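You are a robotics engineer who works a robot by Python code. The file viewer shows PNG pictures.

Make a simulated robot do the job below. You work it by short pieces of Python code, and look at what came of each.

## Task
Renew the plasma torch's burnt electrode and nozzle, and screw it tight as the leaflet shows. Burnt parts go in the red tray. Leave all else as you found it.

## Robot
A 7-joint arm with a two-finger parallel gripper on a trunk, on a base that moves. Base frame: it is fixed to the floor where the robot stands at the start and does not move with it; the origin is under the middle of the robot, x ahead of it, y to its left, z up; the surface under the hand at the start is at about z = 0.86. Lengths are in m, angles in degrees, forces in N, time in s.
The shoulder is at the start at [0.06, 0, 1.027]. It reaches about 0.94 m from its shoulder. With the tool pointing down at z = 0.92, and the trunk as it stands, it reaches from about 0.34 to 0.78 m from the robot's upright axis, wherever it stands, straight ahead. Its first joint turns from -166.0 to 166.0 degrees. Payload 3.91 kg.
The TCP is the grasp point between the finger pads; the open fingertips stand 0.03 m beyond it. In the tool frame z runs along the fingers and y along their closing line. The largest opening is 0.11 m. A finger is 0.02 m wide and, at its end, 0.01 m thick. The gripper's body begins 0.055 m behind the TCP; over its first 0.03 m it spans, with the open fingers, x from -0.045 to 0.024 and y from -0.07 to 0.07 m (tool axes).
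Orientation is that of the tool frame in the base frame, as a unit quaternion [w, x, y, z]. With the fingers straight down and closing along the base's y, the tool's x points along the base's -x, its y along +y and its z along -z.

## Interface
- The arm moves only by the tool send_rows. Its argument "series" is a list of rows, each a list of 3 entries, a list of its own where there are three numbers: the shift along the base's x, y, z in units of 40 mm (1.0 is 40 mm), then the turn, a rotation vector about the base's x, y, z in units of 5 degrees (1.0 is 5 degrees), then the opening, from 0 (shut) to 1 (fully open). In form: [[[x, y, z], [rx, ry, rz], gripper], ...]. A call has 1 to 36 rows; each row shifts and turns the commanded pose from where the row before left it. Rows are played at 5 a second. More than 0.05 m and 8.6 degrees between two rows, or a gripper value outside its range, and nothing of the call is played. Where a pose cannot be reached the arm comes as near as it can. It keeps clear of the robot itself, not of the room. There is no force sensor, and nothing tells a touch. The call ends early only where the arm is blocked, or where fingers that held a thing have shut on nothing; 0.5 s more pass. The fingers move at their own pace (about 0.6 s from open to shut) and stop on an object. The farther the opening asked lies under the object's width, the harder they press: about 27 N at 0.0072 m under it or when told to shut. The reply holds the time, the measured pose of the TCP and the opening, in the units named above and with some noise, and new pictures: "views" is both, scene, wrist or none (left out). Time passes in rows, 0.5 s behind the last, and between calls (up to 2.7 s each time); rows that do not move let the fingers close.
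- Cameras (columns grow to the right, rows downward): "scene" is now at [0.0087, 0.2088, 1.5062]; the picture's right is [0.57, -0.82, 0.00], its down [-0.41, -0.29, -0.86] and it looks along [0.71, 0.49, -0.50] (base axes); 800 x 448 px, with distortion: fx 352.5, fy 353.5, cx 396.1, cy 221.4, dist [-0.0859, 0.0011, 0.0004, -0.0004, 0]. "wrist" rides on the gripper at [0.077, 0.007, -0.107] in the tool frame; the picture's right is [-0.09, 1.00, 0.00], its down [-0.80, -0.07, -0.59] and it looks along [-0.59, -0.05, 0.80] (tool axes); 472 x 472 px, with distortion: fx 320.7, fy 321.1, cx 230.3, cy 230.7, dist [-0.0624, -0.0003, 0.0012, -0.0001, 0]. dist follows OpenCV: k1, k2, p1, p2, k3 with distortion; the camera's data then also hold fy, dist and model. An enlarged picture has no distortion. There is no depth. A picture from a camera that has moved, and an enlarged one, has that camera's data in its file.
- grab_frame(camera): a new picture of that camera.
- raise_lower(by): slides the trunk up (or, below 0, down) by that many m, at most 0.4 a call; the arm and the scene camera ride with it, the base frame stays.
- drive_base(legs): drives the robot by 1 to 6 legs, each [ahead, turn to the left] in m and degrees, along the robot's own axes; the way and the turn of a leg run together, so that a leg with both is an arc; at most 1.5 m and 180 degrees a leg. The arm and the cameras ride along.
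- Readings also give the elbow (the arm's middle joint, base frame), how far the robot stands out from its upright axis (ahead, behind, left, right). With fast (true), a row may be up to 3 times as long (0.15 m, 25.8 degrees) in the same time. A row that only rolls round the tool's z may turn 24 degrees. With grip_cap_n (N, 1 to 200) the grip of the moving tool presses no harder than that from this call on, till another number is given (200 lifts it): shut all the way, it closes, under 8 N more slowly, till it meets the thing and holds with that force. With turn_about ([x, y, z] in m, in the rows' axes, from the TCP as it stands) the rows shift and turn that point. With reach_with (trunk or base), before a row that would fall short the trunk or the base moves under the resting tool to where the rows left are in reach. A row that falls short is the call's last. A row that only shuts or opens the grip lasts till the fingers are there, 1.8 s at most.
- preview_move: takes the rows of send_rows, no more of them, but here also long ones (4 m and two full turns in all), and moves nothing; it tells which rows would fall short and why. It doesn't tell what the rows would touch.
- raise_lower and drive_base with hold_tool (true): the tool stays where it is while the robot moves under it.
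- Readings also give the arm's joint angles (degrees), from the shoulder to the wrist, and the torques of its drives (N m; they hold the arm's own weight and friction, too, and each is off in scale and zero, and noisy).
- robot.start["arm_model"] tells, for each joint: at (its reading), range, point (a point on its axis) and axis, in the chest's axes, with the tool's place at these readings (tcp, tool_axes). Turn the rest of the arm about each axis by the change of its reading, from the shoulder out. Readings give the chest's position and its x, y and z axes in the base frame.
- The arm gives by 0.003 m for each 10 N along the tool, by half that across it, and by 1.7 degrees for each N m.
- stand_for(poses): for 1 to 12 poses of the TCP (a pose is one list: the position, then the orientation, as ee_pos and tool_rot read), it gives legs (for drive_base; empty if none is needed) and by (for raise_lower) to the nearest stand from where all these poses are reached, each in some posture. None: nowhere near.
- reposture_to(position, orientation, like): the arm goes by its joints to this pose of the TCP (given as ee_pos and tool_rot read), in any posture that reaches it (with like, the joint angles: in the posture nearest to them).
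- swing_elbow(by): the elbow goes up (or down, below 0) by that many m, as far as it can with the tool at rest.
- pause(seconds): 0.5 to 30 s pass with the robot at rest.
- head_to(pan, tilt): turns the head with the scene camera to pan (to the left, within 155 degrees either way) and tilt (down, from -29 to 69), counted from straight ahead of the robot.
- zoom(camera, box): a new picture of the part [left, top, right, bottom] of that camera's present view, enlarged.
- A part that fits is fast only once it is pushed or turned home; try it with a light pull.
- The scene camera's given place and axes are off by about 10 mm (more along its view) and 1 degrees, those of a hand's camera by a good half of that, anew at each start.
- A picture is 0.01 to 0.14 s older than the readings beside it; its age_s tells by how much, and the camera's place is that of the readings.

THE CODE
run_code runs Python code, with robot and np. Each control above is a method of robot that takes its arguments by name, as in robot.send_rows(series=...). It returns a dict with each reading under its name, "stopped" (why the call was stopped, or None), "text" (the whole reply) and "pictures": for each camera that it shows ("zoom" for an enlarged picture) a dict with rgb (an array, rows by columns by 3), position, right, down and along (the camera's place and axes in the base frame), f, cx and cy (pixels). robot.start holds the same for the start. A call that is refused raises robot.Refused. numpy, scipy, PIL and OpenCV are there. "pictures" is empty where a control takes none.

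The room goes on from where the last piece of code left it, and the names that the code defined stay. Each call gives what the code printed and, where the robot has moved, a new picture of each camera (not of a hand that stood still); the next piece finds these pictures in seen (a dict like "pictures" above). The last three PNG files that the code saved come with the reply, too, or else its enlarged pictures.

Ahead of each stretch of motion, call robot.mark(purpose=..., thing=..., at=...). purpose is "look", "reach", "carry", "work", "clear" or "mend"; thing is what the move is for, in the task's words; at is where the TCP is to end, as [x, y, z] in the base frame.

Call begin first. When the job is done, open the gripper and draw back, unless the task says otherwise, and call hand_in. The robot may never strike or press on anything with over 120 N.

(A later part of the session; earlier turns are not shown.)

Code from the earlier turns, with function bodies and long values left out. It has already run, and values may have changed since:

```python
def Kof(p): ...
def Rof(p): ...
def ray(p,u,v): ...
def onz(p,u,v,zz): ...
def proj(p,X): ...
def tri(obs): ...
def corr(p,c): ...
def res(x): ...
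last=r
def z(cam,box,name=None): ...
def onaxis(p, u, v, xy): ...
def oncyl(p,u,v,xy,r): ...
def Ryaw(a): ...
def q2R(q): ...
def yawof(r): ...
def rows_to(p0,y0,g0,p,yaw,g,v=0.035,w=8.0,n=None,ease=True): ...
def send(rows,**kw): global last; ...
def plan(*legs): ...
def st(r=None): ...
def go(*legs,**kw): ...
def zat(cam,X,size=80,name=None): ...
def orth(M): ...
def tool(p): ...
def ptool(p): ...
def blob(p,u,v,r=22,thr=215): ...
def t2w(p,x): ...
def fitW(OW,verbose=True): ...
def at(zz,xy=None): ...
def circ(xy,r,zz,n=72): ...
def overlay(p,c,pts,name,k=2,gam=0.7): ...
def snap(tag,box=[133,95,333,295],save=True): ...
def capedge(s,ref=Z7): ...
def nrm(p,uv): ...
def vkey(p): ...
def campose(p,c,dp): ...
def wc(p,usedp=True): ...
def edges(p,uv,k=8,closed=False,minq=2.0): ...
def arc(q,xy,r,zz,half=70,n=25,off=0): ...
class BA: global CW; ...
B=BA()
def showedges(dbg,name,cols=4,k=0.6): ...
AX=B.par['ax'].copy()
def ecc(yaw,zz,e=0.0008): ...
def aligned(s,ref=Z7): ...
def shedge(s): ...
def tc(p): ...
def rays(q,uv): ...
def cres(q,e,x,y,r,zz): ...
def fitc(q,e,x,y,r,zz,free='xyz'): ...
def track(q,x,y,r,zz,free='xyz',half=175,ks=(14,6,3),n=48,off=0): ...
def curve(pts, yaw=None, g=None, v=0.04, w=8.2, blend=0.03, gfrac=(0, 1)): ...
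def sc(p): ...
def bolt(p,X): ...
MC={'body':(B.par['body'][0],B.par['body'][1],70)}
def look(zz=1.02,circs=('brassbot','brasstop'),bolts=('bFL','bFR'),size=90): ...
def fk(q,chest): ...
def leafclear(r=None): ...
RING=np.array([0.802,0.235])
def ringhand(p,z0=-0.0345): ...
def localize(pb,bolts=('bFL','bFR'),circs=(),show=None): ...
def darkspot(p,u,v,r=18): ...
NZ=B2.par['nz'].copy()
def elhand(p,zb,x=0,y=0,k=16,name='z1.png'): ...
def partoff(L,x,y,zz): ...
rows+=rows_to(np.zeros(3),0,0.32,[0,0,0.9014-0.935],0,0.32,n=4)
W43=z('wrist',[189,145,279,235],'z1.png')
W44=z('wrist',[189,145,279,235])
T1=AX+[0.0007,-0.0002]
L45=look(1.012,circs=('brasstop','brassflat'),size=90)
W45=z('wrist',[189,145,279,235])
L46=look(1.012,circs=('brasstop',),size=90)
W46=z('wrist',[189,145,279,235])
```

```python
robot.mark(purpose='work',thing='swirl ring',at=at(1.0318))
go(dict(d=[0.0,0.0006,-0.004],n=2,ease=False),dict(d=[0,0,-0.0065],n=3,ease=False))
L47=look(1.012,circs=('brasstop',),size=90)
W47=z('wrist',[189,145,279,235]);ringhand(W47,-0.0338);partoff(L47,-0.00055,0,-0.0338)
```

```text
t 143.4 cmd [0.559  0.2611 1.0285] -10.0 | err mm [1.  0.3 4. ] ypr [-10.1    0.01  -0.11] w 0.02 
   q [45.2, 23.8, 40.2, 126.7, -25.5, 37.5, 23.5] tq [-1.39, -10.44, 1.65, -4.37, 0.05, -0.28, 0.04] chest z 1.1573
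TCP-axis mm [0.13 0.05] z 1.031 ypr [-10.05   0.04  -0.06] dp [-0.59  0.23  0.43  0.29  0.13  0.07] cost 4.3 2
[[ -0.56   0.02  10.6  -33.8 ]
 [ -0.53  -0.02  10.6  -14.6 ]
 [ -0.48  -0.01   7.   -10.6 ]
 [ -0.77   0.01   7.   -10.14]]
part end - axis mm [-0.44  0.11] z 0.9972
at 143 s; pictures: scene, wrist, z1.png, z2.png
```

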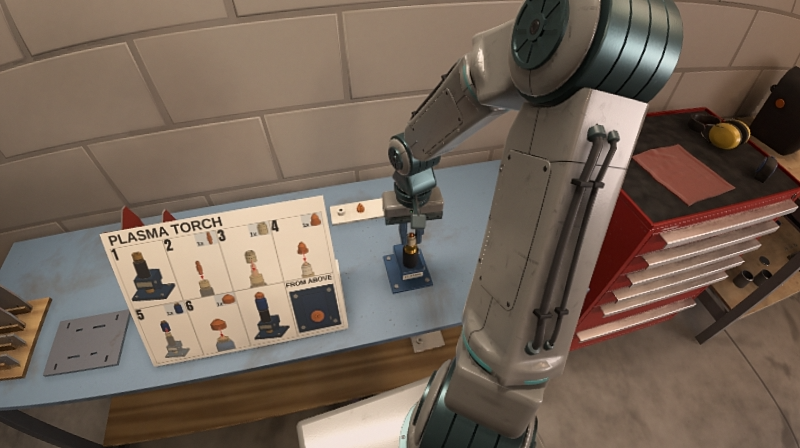

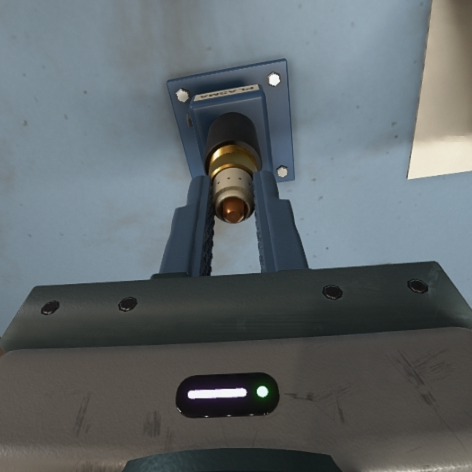

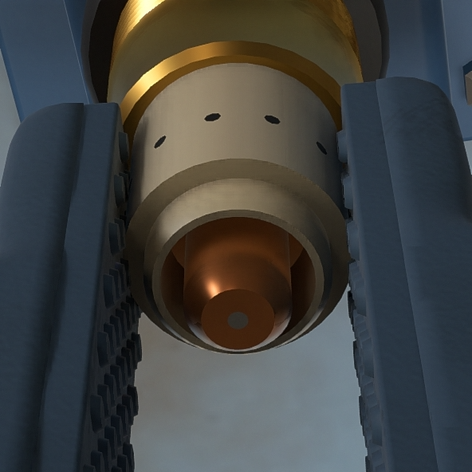

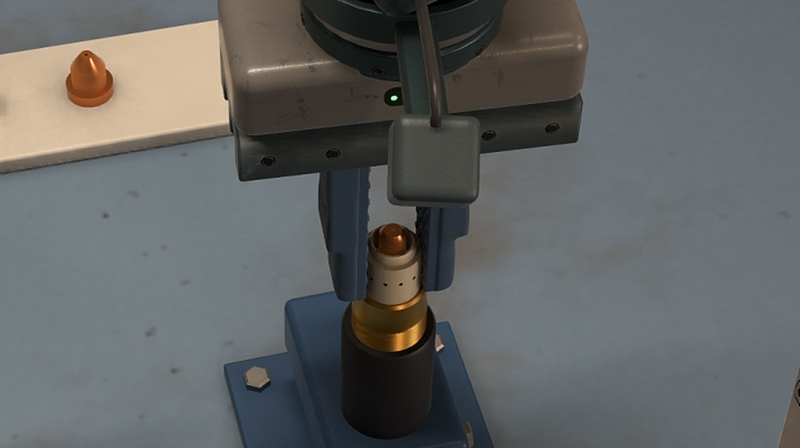

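```python
robot.mark(purpose='clear',thing='swirl ring',at=at(1.075))
go(dict(d=[0,0,0.0022],n=1),dict(g=0.31,n=1))
L48=look(1.012,circs=('brasstop',),size=90)
q=wc(L48[0])
for n,h in(('ringbot',60),('ringsh',70),('ringin',175)):
    v,m,e=track(q,*(AX+[-0.0002,0]),*MC[n][:2],'xy',half=h,ks=(5,3));print(n,np.round((v[:2]-AX)*1e3,2),round(m,2))
robot.mark(purpose='reach',thing='new nozzle',at=at(0.9048,NZ))
rows=curve([at(1.10),[0.74,0.28,1.06],at(1.0,NZ),at(0.935,NZ)],blend=0.035,g=0.28,gfrac=(0.4,0.8))
rows+=rows_to(np.zeros(3),0,0.28,[0,0,0.9048-0.935],0,0.28,n=4)
send(rows,grip_cap_n=200);st()
def nzhand(p,zb,x=0,y=0,k=14,name='z1.png'):
    q=tc(p)
    v,m,e1=track(q,x,y,0.003,zb+0.0242,'xy',ks=(k,5,3),n=31);print('tip',v*1e3,round(m,2))
    v1,m,e0=track(q,v[0],v[1],0.0113,zb+0.006,'xy',half=45,ks=(6,3),n=21);print('flange top',v1*1e3,round(m,2))
    v2,m,e2=track(q,v[0],v[1],0.0113,zb,'xy',half=45,ks=(6,3),n=21);print('flange bottom',v2*1e3,round(m,2))
    showedges([(q,np.vstack([e0,e1,e2]))],name,1,2);return v
W49=z('wrist',[189,145,279,235]);v=nzhand(W49,-0.0375);print(ptool(W49))
print(track(tc(W49),v[0],v[1],0.0113,-0.0315,'xyz',half=110,ks=(5,3),n=41)[:2])
Z49=zat('scene',at(0.89,NZ),75,'z2.png')
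```

```text
t 144.1 cmd [0.559  0.2611 1.0307] -10.0 | err mm [0.7 2.1 2. ] ypr [-10.1    0.01  -0.11] w 0.0339 
   q [45.0, 23.8, 40.1, 126.7, -25.4, 37.5, 23.7] tq [0.15, -12.2, 1.74, -5.53, -0.07, -0.03, -0.1] chest z 1.1571
TCP-axis mm [0.45 1.3 ] z 1.0311 ypr [-10.13   0.06  -0.12] dp [-0.87 -0.22  0.23  0.12 -0.12  0.1 ] cost 3.9 2
ringbot [-0.64  0.45] 0.03
ringsh [-0.64  0.45] 0.12
ringin [-0.57  0.42] 0.36
t 148.6 cmd [0.8107 0.3166 0.9048] -10.0 | err mm [ 1.2 -0.   1. ] ypr [-10.1   -0.22  -0.13] w 0.0311 
   q [18.8, 64.1, 31.6, 71.9, -36.1, 53.6, 30.0] tq [-0.05, -24.65, 4.4, -5.38, -0.14, 0.05, 0.01] chest z 1.1571
tip [ -0.5109  -1.1854   3.     -13.3   ] 0.33
flange top [ -0.5719  -1.1327  11.3    -31.5   ] 0.21
flange bottom [ -0.6338  -1.1124  11.3    -37.5   ] 0.18
(array([0.8107, 0.3163, 0.9053]), array([-10.1595,  -0.035 ,  -0.2552]))
(array([-0.0008, -0.0011,  0.0113, -0.031 ]), np.float64(0.15191178310409753))
at 149 s; pictures: scene, wrist, z1.png, z2.png
```

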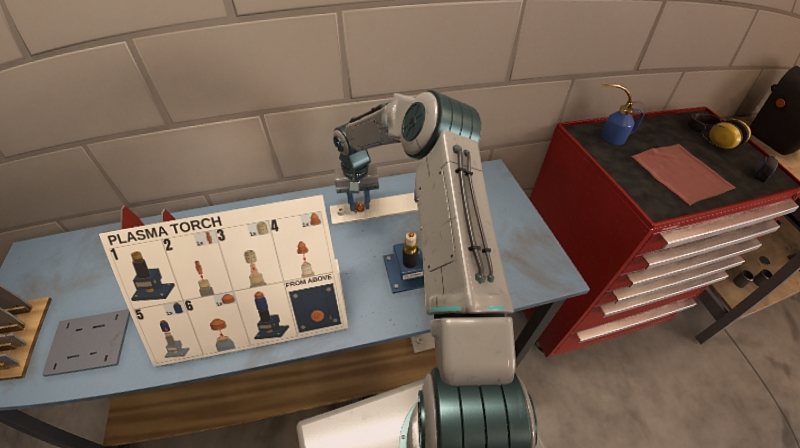

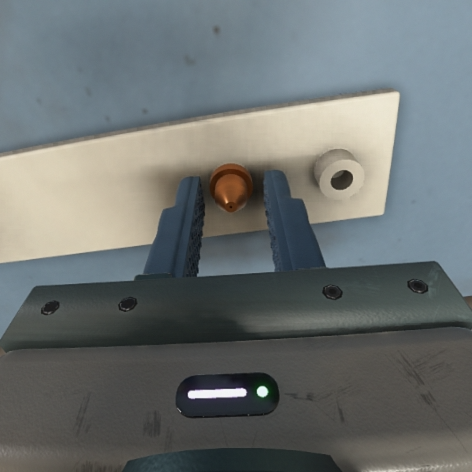

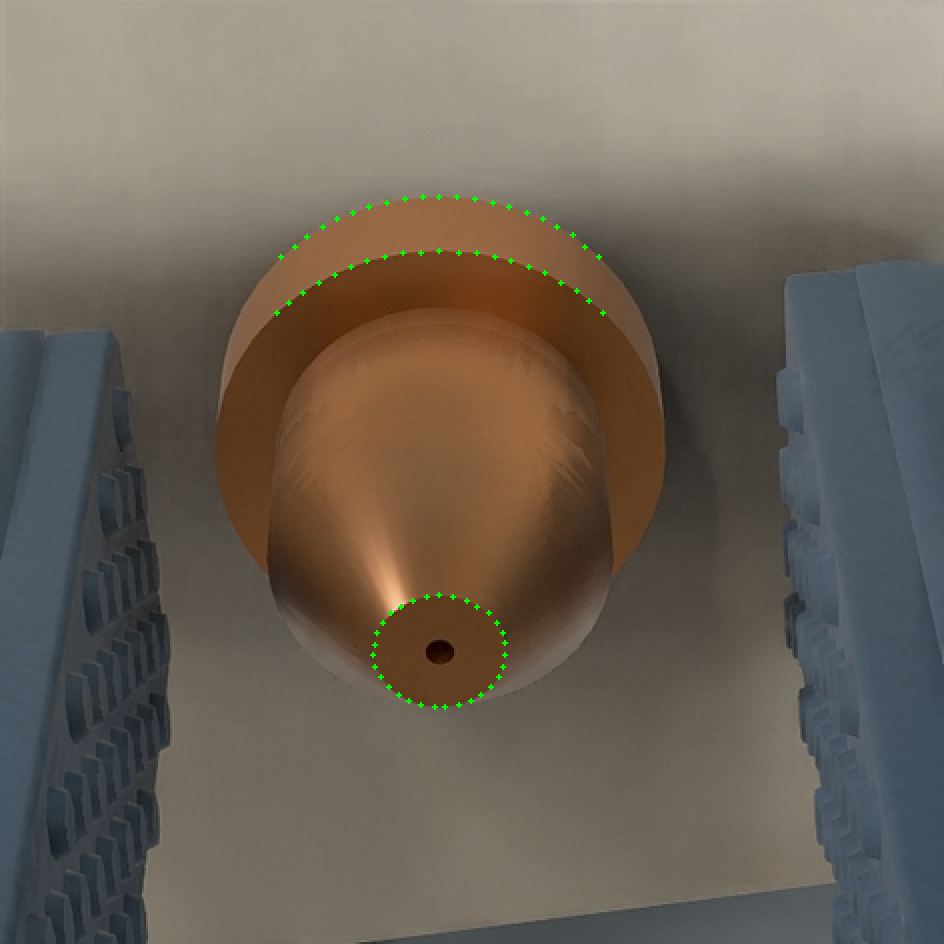

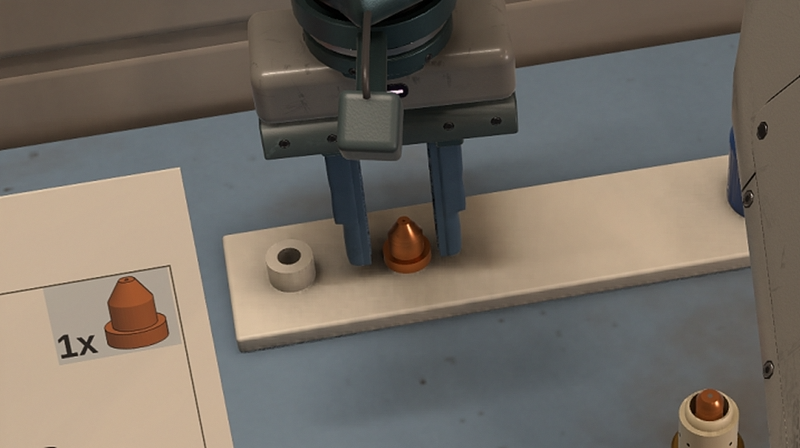

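```python
go(dict(g=0,n=1))
W50=z('wrist',[189,145,279,235]);v=nzhand(W50,-0.0372,-0.0007,name='z3.png')
assert 0.0145<last['gripper_width']<0.017
robot.mark(purpose='carry',thing='new nozzle',at=at(1.0545))
T2=AX+[0.0004,0.0002]
send(curve([at(0.99,NZ),[0.72,0.275,1.08],at(1.115,T2),at(1.072,T2)],blend=0.04));st()
L51=look(1.02,circs=('brasstop',),size=90)
W51=z('wrist',[189,145,279,235]);v=nzhand(W51,-0.0372,-0.0007,name='z3.png');partoff(L51,v[0],v[1],-0.0372)
q=wc(L51[0])
for n,h in(('ringbot',60),('ringsh',60)):
    v,m,e=track(q,*(AX+[-0.0005,0.0004]),*MC[n][:2],'xy',half=h,ks=(5,3));print(n,np.round((v[:2]-AX)*1e3,2),round(m,2))
```

```text
t 149.1 cmd [0.8107 0.3166 0.9048] -10.0 | err mm [1.3 0.5 0.8] ypr [-10.1   -0.21  -0.25] w 0.0156 
   q [18.7, 64.0, 31.6, 71.9, -36.1, 53.6, 29.9] tq [-0.1, -23.74, 3.19, -5.41, -0.07, -0.07, -0.05] chest z 1.1572
tip [ -1.3009   0.0246   3.     -13.    ] 0.02
flange top [ -1.2192   0.0417  11.3    -31.2   ] 0.25
flange bottom [ -1.2559   0.0769  11.3    -37.2   ] 0.02
t 153.0 cmd [0.5585 0.2613 1.072 ] -10.0 | err mm [1.  1.4 1.1] ypr [-10.21   0.11   0.01] w 0.0156 
   q [49.1, 18.8, 44.2, 124.7, -19.2, 43.4, 18.2] tq [0.52, -11.75, 1.51, -5.98, -0.12, -0.04, -0.05] chest z 1.1567
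TCP-axis mm [0.33 1.83] z 1.0721 ypr [-10.07   0.19  -0.02] dp [-0.28  0.01  0.49 -0.09 -0.06  0.06] cost 3.9 2
tip [ -1.3159   0.0112   3.     -13.    ] 0.21
flange top [ -1.2244   0.0277  11.3    -31.2   ] 0.14
flange bottom [ -1.3248   0.0516  11.3    -37.2   ] 0.16
part end - axis mm [-1.08  2.06] z 1.035
ringbot [-0.66  0.44] 0.02
ringsh [-0.66  0.43] 0.02
at 153 s; pictures: scene, wrist, z1.png, z2.png, z3.png
```

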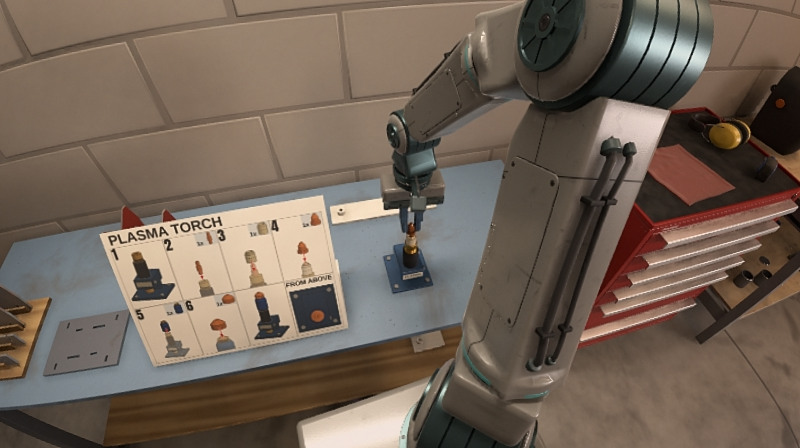

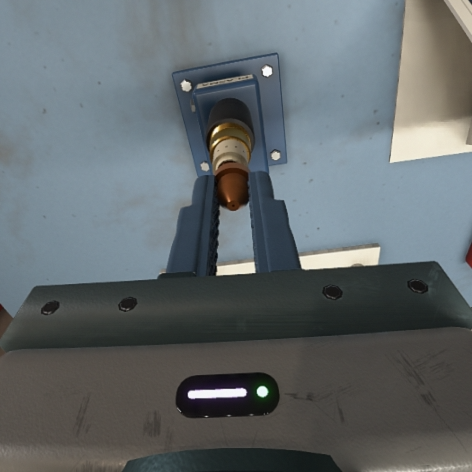

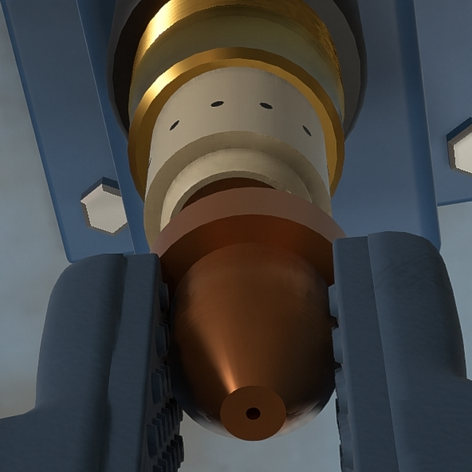

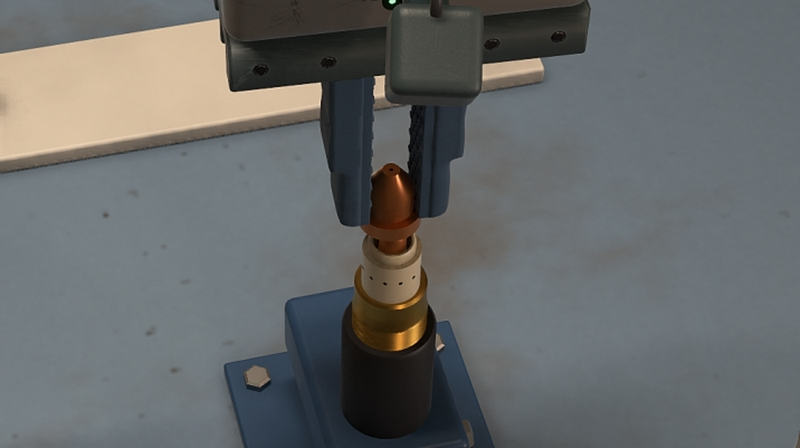

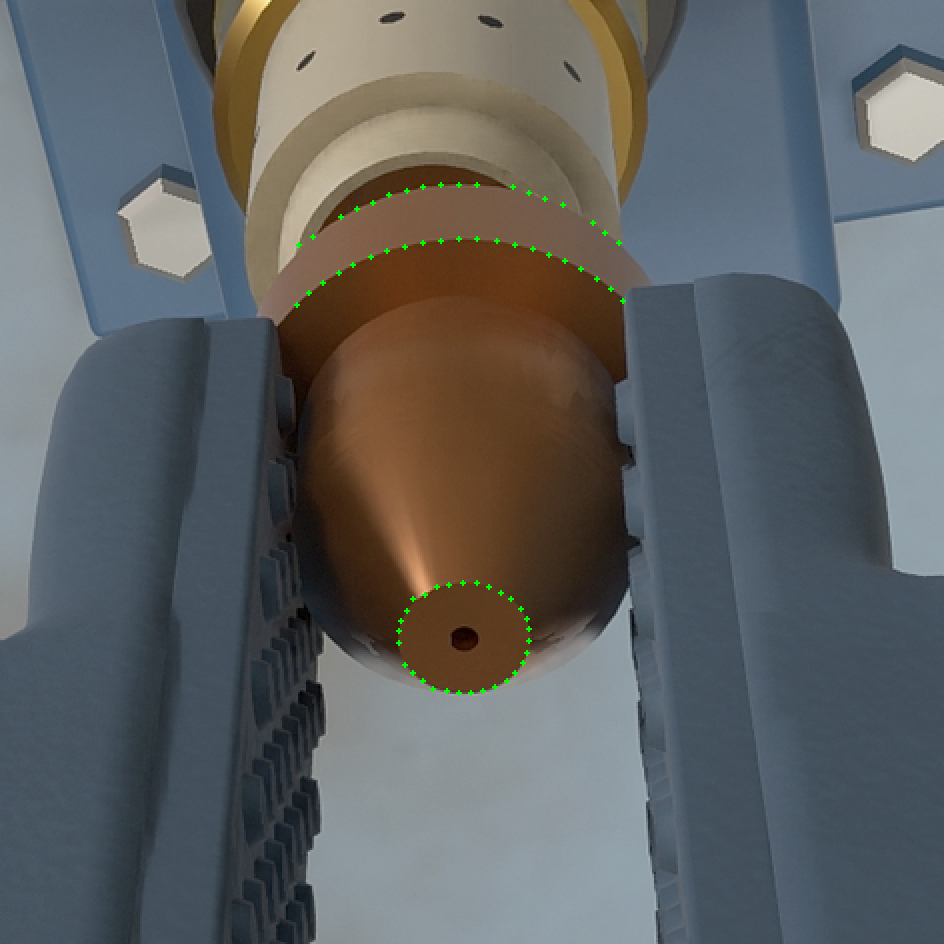

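```python
go(dict(d=[0.0008,-0.0014,-0.0115],n=4))
L52=look(1.02,circs=('brasstop',),size=90);partoff(L52,-0.0013,0,-0.0372)
```

```text
t 154.1 cmd [0.5593 0.2599 1.0605] -10.0 | err mm [1.5 3.3 1.2] ypr [-10.21   0.23   0.02] w 0.0156 
   q [48.0, 20.3, 43.0, 125.1, -20.8, 41.9, 19.2] tq [-0.18, -11.23, 1.25, -5.4, -0.21, -0.06, -0.07] chest z 1.1567
TCP-axis mm [ 1.07 -0.42] z 1.0607 ypr [-10.08   0.26   0.02] dp [ 0.14 -2.08  0.52 -0.04 -0.44  0.07] cost 8.1 2
part end - axis mm [-0.38 -0.19] z 1.0235
at 154 s; pictures: scene, wrist, z1.png, z2.png
```

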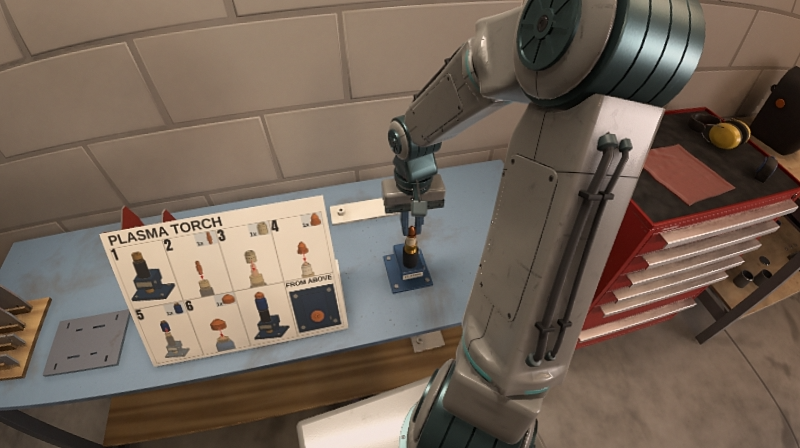

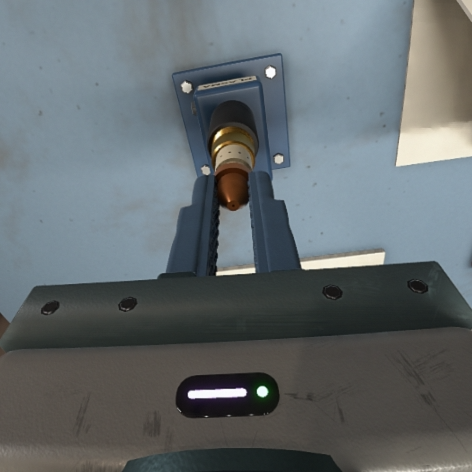

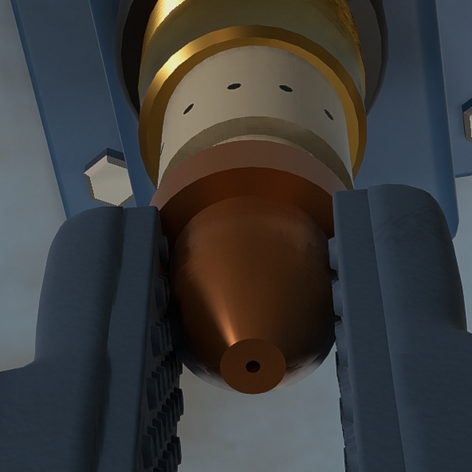

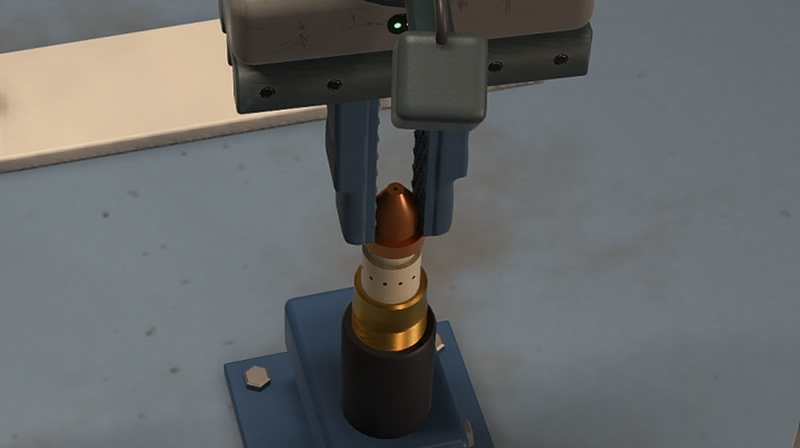

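```python
go(dict(d=[0.0001,0.0003,-0.005],n=4))
L53=look(1.02,circs=('brasstop',),size=90);partoff(L53,-0.0013,0,-0.0372)
W53=z('wrist',[189,145,279,235]);v=nzhand(W53,-0.0372,-0.0013,name='z3.png')
q=wc(L53[0]);v,m,e=track(q,*(AX+[-0.0005,0.0004]),*MC['ringbot'][:2],'xy',half=60,ks=(7,3));print('ring',np.round((v[:2]-AX)*1e3,2),round(m,2))
```

```text
t 155.1 cmd [0.5594 0.2602 1.0555] -10.0 | err mm [1.3 0.2 1. ] ypr [-10.21   0.23   0.02] w 0.0156 
   q [47.5, 20.9, 42.5, 125.3, -21.5, 41.2, 19.9] tq [-0.14, -11.86, 1.86, -5.52, -0.17, -0.09, -0.04] chest z 1.1567
TCP-axis mm [ 1.41 -0.78] z 1.0557 ypr [-10.09   0.25   0.01] dp [-0.53 -0.53  0.01 -0.26 -0.47  0.08] cost 4.9 2
part end - axis mm [-0.03 -0.54] z 1.0185
tip [ -1.3163   0.0133   3.     -13.    ] 0.2
flange top [ -1.2258   0.0325  11.3    -31.2   ] 0.05
flange bottom [ -1.5406   0.4252  11.3    -37.2   ] 0.48
ring [-0.31  0.05] 0.04
at 155 s; pictures: scene, wrist, z1.png, z2.png, z3.png
```

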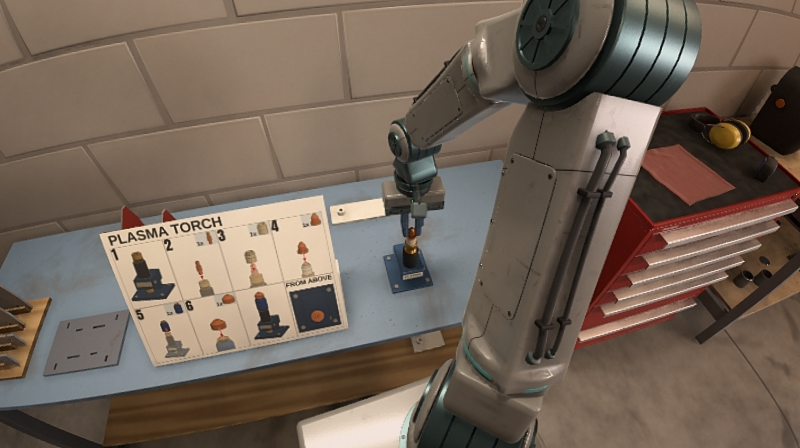

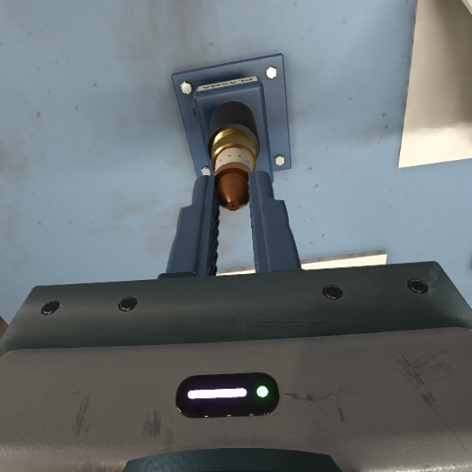

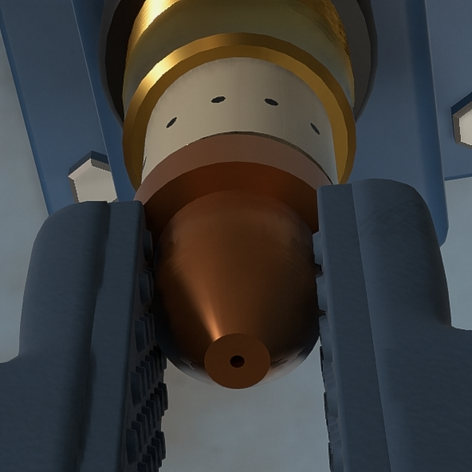

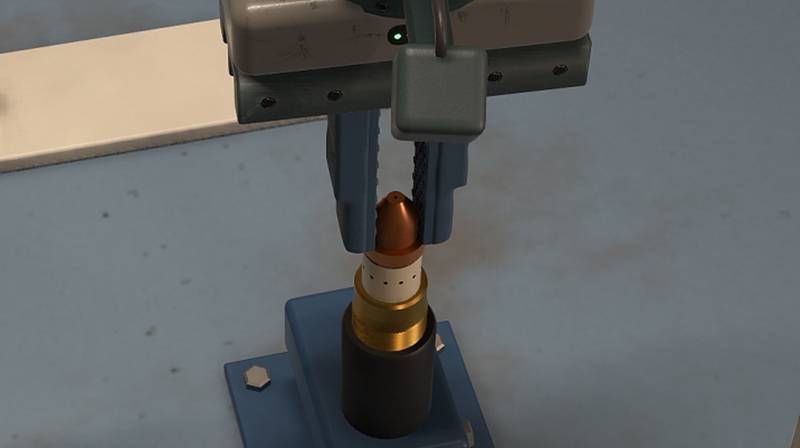

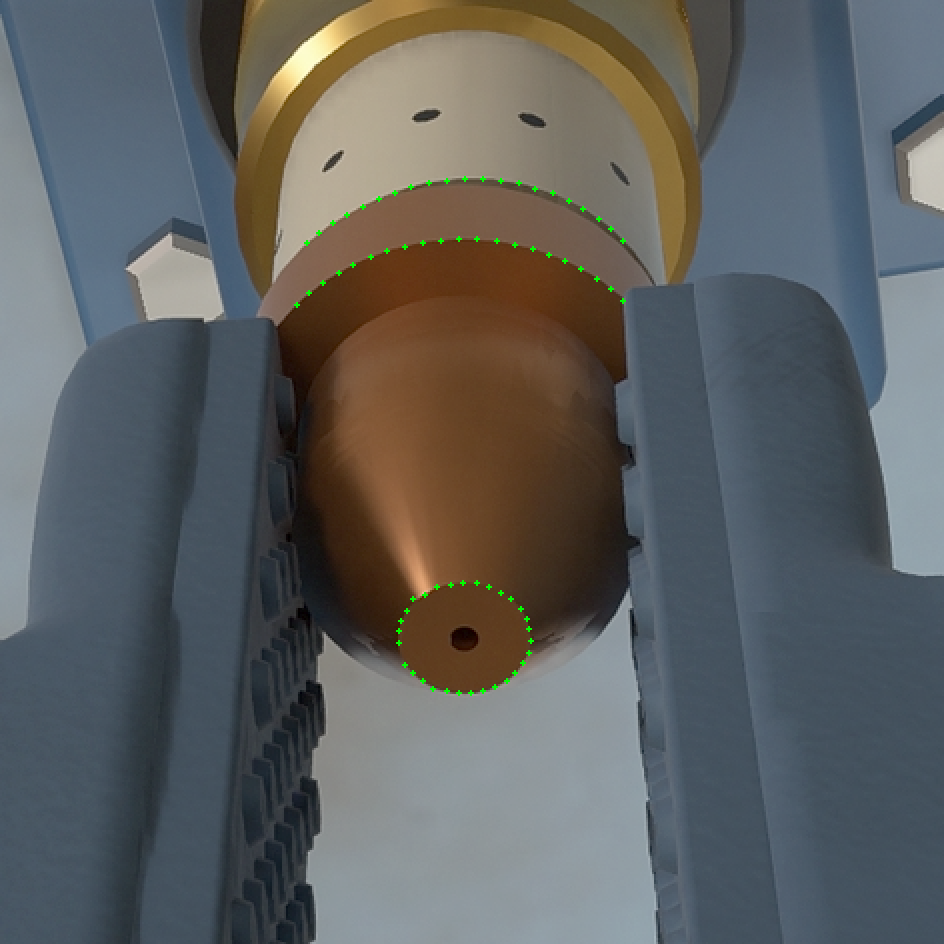

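```python
robot.mark(purpose='work',thing='new nozzle',at=at(1.0543))
go(dict(d=[0,0.0005,-0.001],n=1),dict(d=[0,0,-0.003],n=2))
L54=look(1.02,circs=('brasstop',),size=90);partoff(L54,-0.0013,0,-0.0372)
W54=z('wrist',[189,145,279,235]);v=nzhand(W54,-0.0372,-0.0013,name='z3.png')
q=wc(L54[0]);v,m,e=track(q,*(AX+[-0.0003,0.0]),*MC['ringbot'][:2],'xy',half=60,ks=(7,3));print('ring',np.round((v[:2]-AX)*1e3,2),round(m,2))
```

```text
t 155.9 cmd [0.5594 0.2607 1.0515] -10.0 | err mm [1.1 1.7 3.5] ypr [-10.1   -0.1   -0.12] w 0.0156 
   q [47.1, 21.0, 42.2, 125.4, -21.8, 40.8, 20.3] tq [-0.27, -8.86, 0.73, -3.96, -0.16, 0.06, 0.02] chest z 1.1569
TCP-axis mm [1.7  0.01] z 1.0544 ypr [-10.13   0.05  -0.06] dp [ 0.1   0.35  0.24 -0.27 -0.51  0.1 ] cost 5.0 2
part end - axis mm [0.39 0.2 ] z 1.0173
tip [ -1.3211   0.0164   3.     -13.    ] 0.15
flange top [ -1.2214   0.0376  11.3    -31.2   ] 0.06
flange bottom [ -1.2842   0.0719  11.3    -37.2   ] 0.02
ring [-0.19  0.06] 0.02
at 156 s; pictures: scene, wrist, z1.png, z2.png, z3.png
```

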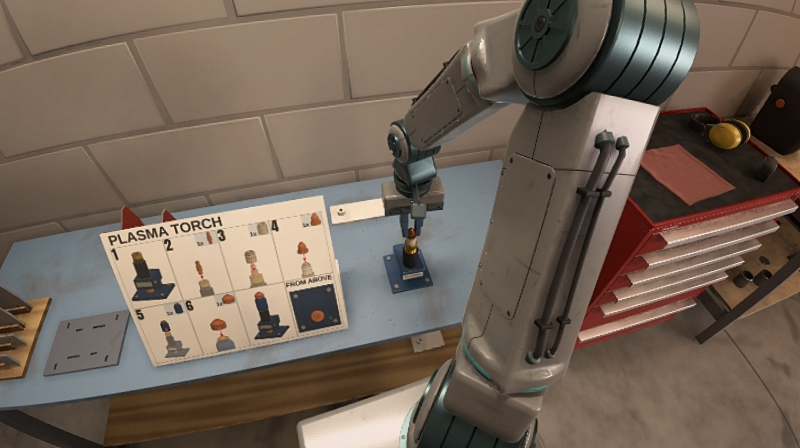

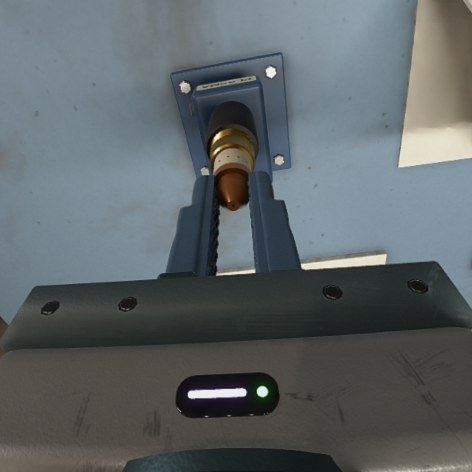

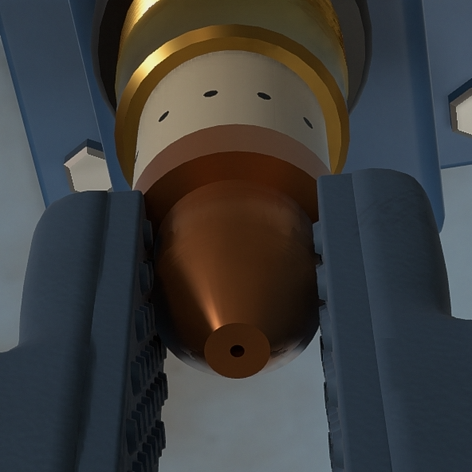

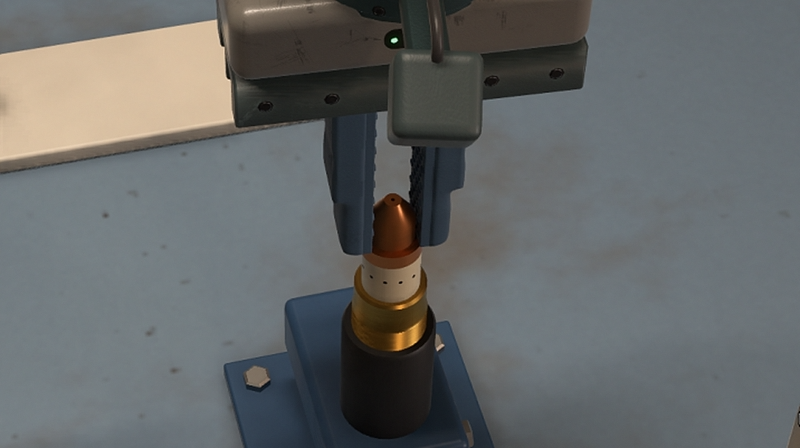

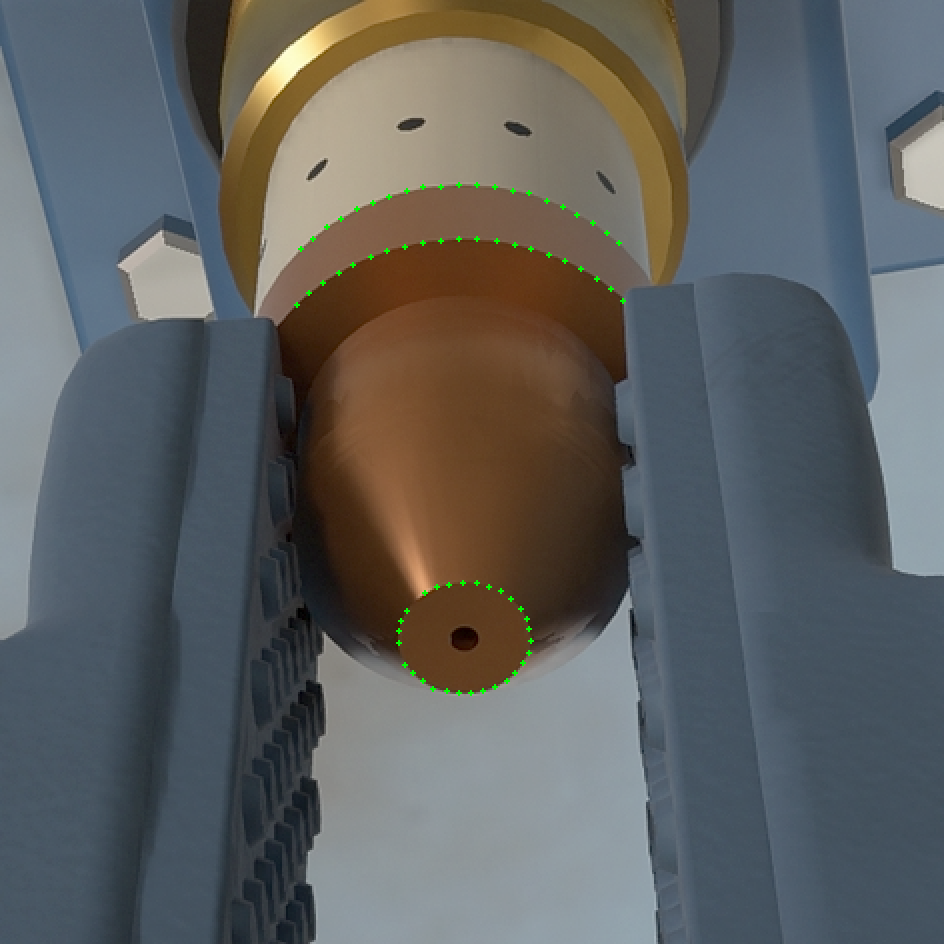

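```python
robot.mark(purpose='clear',thing='new nozzle',at=at(1.10))
go(dict(d=[0,0,0.0028],n=1),dict(g=0.28,n=1))
L55=look(1.02,circs=('brasstop',),size=90);q=wc(L55[0])
for n,h in(('ringbot',60),('flbot',55),('fltop',100),('noztop',175)):
    v,m,e=track(q,*AX,*MC[n][:2],'xy',half=h,ks=(8,3));print(n,np.round((v[:2]-AX)*1e3,2),round(m,2))
CAP2=np.array([0.7924,0.1402])
robot.mark(purpose='reach',thing='blue retaining cap with shield',at=at(0.9025,CAP2))
rows=curve([at(1.125),[0.68,0.2,1.09],at(1.03,CAP2),at(0.985,CAP2)],yaw=85,g=0.52,gfrac=(0.3,0.9),blend=0.03)
send(rows);st()
W56=zat('wrist',at(0.93,CAP2),90,'z1.png');print(ptool(W56))
print(track(tc(W56),0,0,B.par['rim'][0],0.9292-0.985,'xyz',ks=(16,5,3))[:2])
Z56=z('scene',[375,195,450,270],'z2.png')
```

```text
t 156.6 cmd [0.5594 0.2607 1.0543] -10.0 | err mm [1.1 1.5 0.6] ypr [-10.1    0.01  -0.11] w 0.0302 
   q [47.1, 21.0, 42.2, 125.4, -21.7, 40.9, 20.2] tq [-0.02, -11.18, 1.59, -5.55, -0.11, 0.02, -0.02] chest z 1.1566
TCP-axis mm [ 1.69 -0.08] z 1.0544 ypr [-10.14   0.14  -0.04] dp [ 0.06  0.33  0.3  -0.31 -0.56  0.09] cost 5.7 2
ringbot [-0.18  0.08] 0.06
flbot [0.36 0.29] 0.06
fltop [0.39 0.28] 0.05
noztop [0.35 0.27] 0.2
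t 160.3 cmd [0.7924 0.1402 0.985 ] 85.0 | err mm [0.7 1.3 2.3] ypr [85.06  0.16  0.01] w 0.0576 
   q [42.3, 64.5, 50.8, 68.4, -48.8, 68.3, -76.1] tq [0.17, -24.23, 5.27, -4.96, -0.13, 0.01, 0.01] chest z 1.1566
(array([0.7933, 0.1402, 0.986 ]), array([84.9802,  0.2154, -0.0841]))
(array([ 0.0003,  0.0004,  0.0156, -0.0568]), np.float64(0.035295025859622596))
at 160 s; pictures: scene, wrist, z1.png, z2.png
```

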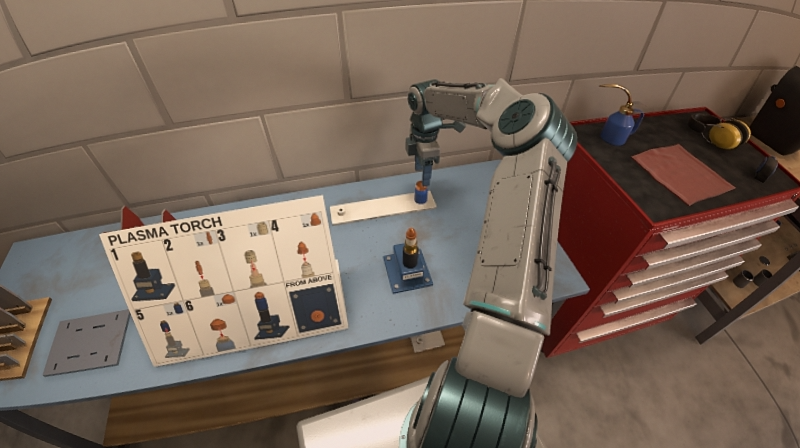

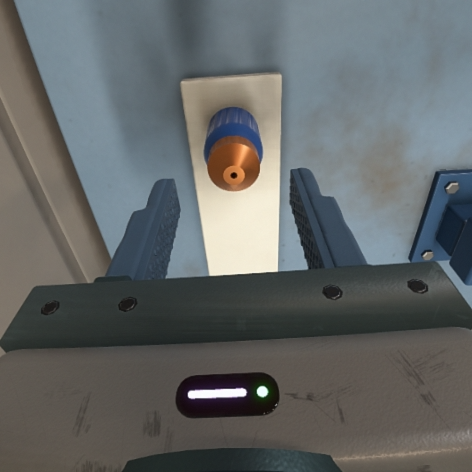

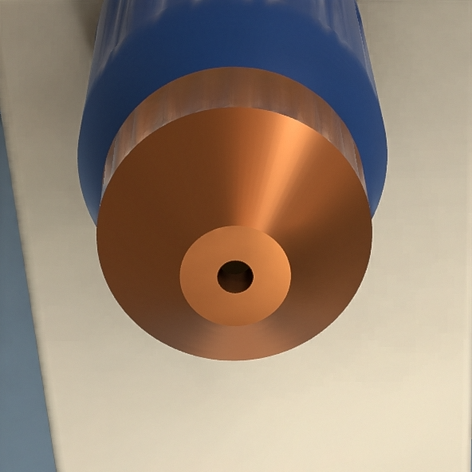

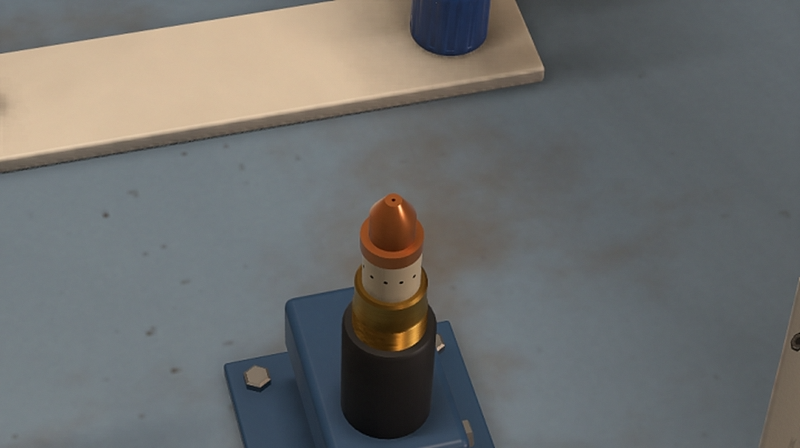

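```python
go(dict(p=[CAP2[0]-0.0004,CAP2[1]+0.0002,0.9022],g=0.47,v=0.025))
def caphand(p,zr=0.027,x=0,y=0,name='z1.png'):
    q=tc(p);v,m,e=track(q,x,y,B.par['rim'][0],zr,'xyz',half=105,ks=(9,4,3));print('rim',v*1e3,round(m,2))
    v2,m,e2=track(q,v[0],v[1],0.01908,v[3]-0.0607,'xy',half=60,ks=(6,3));print('lower edge',v2*1e3,round(m,2))
    if name:showedges([(q,np.vstack([e,e2]))],name,1,2)
    return v,v2
W57=z('wrist',[164,145,304,285]);caphand(W57);print(ptool(W57))
```

```text
t 161.9 cmd [0.792  0.1404 0.9022] 85.0 | err mm [0.7 0.9 0.2] ypr [84.89  0.16  0.01] w 0.0517 
   q [40.6, 70.8, 46.3, 68.5, -51.3, 61.1, -75.0] tq [0.09, -24.84, 5.54, -5.05, -0.13, 0.09, -0.08] chest z 1.1566
rim [ 0.0523 -0.5059 15.6457 27.1385] 0.26
lower edge [ -0.05    -0.6558  19.08   -33.5615] 0.01
(array([0.7917, 0.1416, 0.9015]), array([84.8845,  0.1389, -0.1025]))
at 162 s; pictures: scene, wrist, z1.png
```

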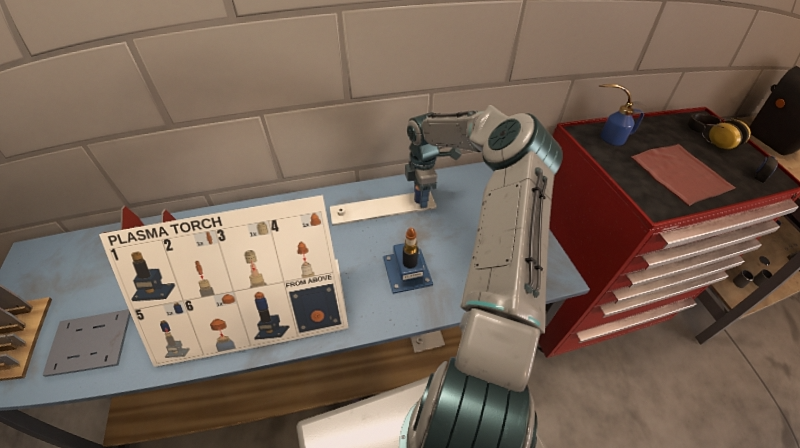

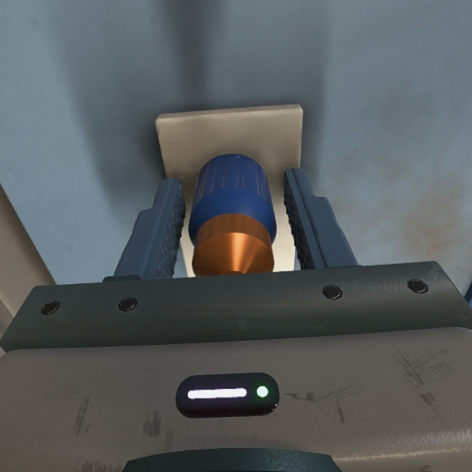

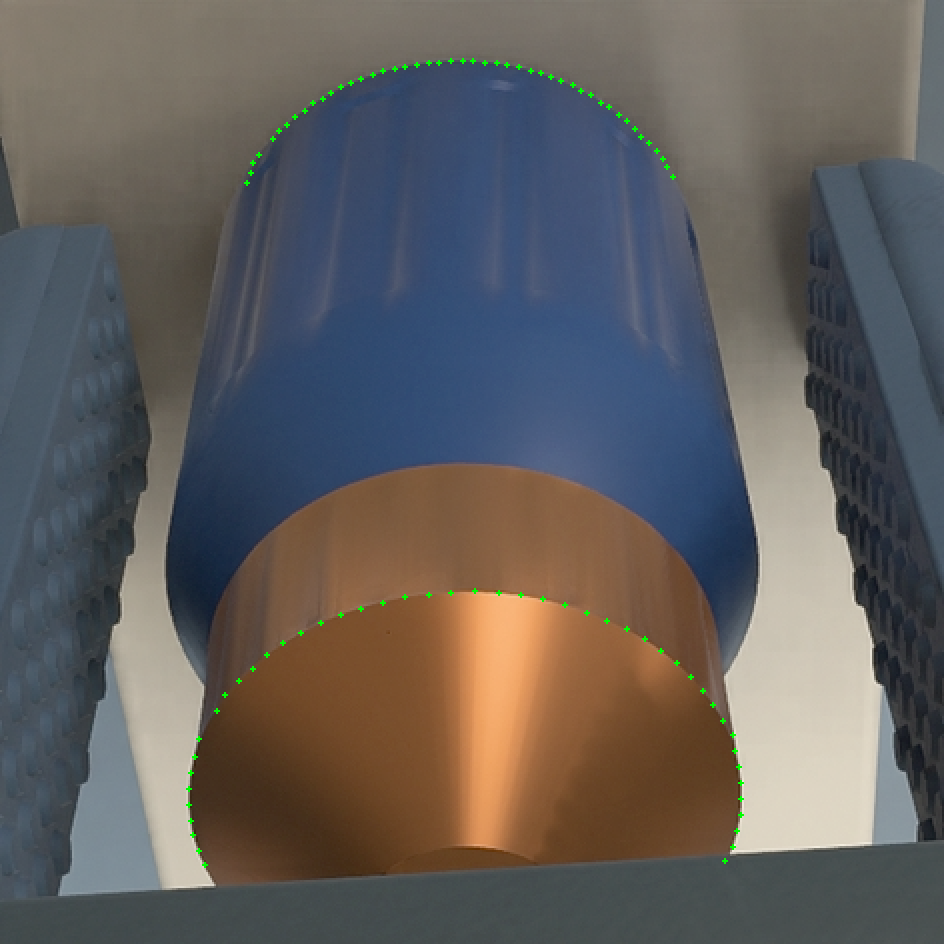

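```python
go(dict(g=0,n=1))
W58=z('wrist',[164,145,304,285]);caphand(W58,name=None)
assert 0.035<last['gripper_width']<0.039
robot.mark(purpose='carry',thing='blue retaining cap with shield',at=at(1.0185))
rows=curve([at(1.02,CAP2),[0.68,0.2,1.125],at(1.135),at(1.086)],yaw=200,blend=0.035)
print(len(rows),robot.preview_move(series=rows)['text'])
send(rows);st()
def look2(circs=(),bolts=('bFL','bBL','bBR','bFR')):
    a=zat('wrist',at(1.0),100,'z1.png');b=zat('wrist',[0.578,0.258,0.866],185)
    s=z('scene',[375,210,450,285],'z2.png')
    X,Rt=localize(b,bolts,[(a,n) for n in circs])
    return a,b,s,X,Rt
L59=look2(('brassbot','brasstop'),('bFL','bBL','bBR'))
W59=z('wrist',[164,145,304,285]);v,v2=caphand(W59,name=None);partoff(L59,v2[0],v2[1],v[3]-0.062)
```

```text
t 162.5 cmd [0.792  0.1404 0.9022] 85.0 | err mm [0.8 0.8 0.2] ypr [84.89  0.16  0.01] w 0.0362 
   q [40.6, 70.8, 46.3, 68.4, -51.3, 61.1, -75.0] tq [0.02, -23.92, 5.58, -5.05, -0.2, 0.0, -0.03] chest z 1.1566
rim [ 0.0742  0.1185 15.6457 27.066 ] 0.32
lower edge [ -0.0275  -0.0079  19.08   -33.634 ] 0.02
18 every row is in reach
t 166.6 cmd [0.5581 0.2611 1.086 ] 200.0 | err mm [0.  2.3 0.4] ypr [-160.08    0.25    0.07] w 0.0368 
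   q [74.8, 49.2, 88.8, 124.0, -54.7, 67.8, -158.2] tq [0.29, -12.87, 7.02, -5.11, -0.08, -0.02, -0.03] chest z 1.1557
TCP-axis mm [0.07 1.84] z 1.086 ypr [-160.02    0.1     0.13] dp [ 0.46  0.97 -0.08  0.19 -0.01 -0.03] cost 4.8 3
rim [ 0.0418  0.1035 15.6457 27.174 ] 0.24
lower edge [ -0.0859  -0.0385  19.08   -33.526 ] 0.23
part end - axis mm [0.08 1.98] z 1.0512
at 167 s; pictures: scene, wrist, z1.png, z2.png
```

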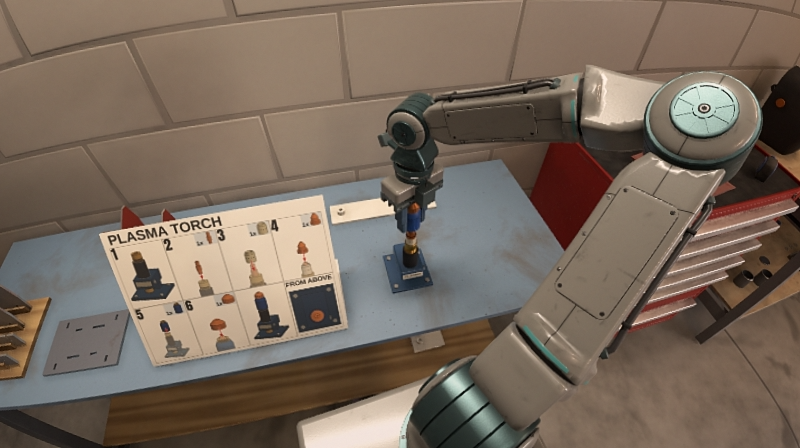

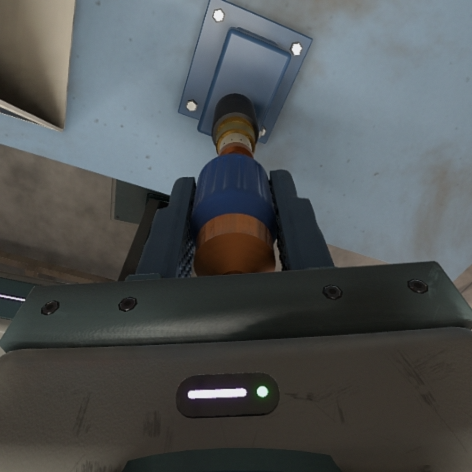

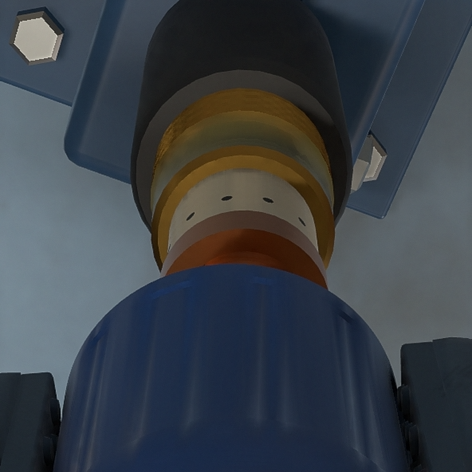

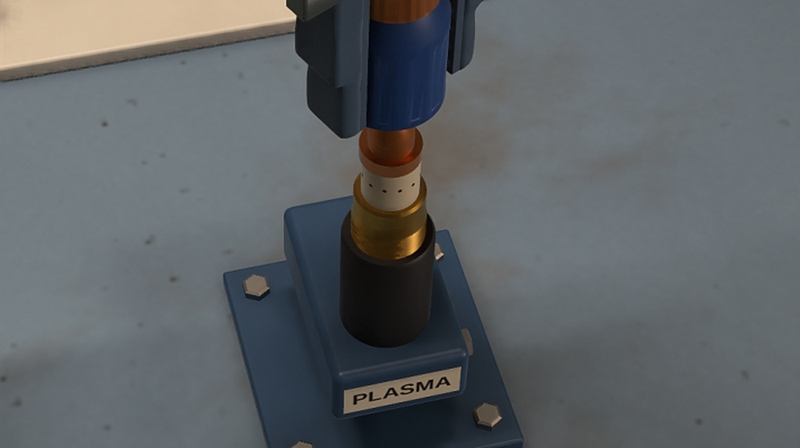

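```python
go(dict(d=[0,-0.0011,-0.014],n=2,ease=False),dict(d=[0,0,-0.032],n=5,ease=False))
L60=look2(('brassbot',),('bFL','bBL','bBR'));partoff(L60,-0.0001,0,-0.0349)
```

```text
t 168.3 cmd [0.5581 0.26   1.04  ] 200.0 | err mm [0.3 1.2 2.8] ypr [-160.19    0.25    0.07] w 0.0368 
   q [71.8, 52.3, 82.5, 126.2, -60.9, 63.6, -154.7] tq [0.13, -13.6, 6.48, -3.9, -0.25, -0.06, -0.07] chest z 1.1584
TCP-axis mm [ 0.45 -0.25] z 1.0409 ypr [-160.22   -0.02    0.26] dp [-1.52  0.23  0.37 -0.33  0.03 -0.09] cost 4.7 3
part end - axis mm [ 0.56 -0.06] z 1.006
at 168 s; pictures: scene, wrist, z1.png, z2.png
```

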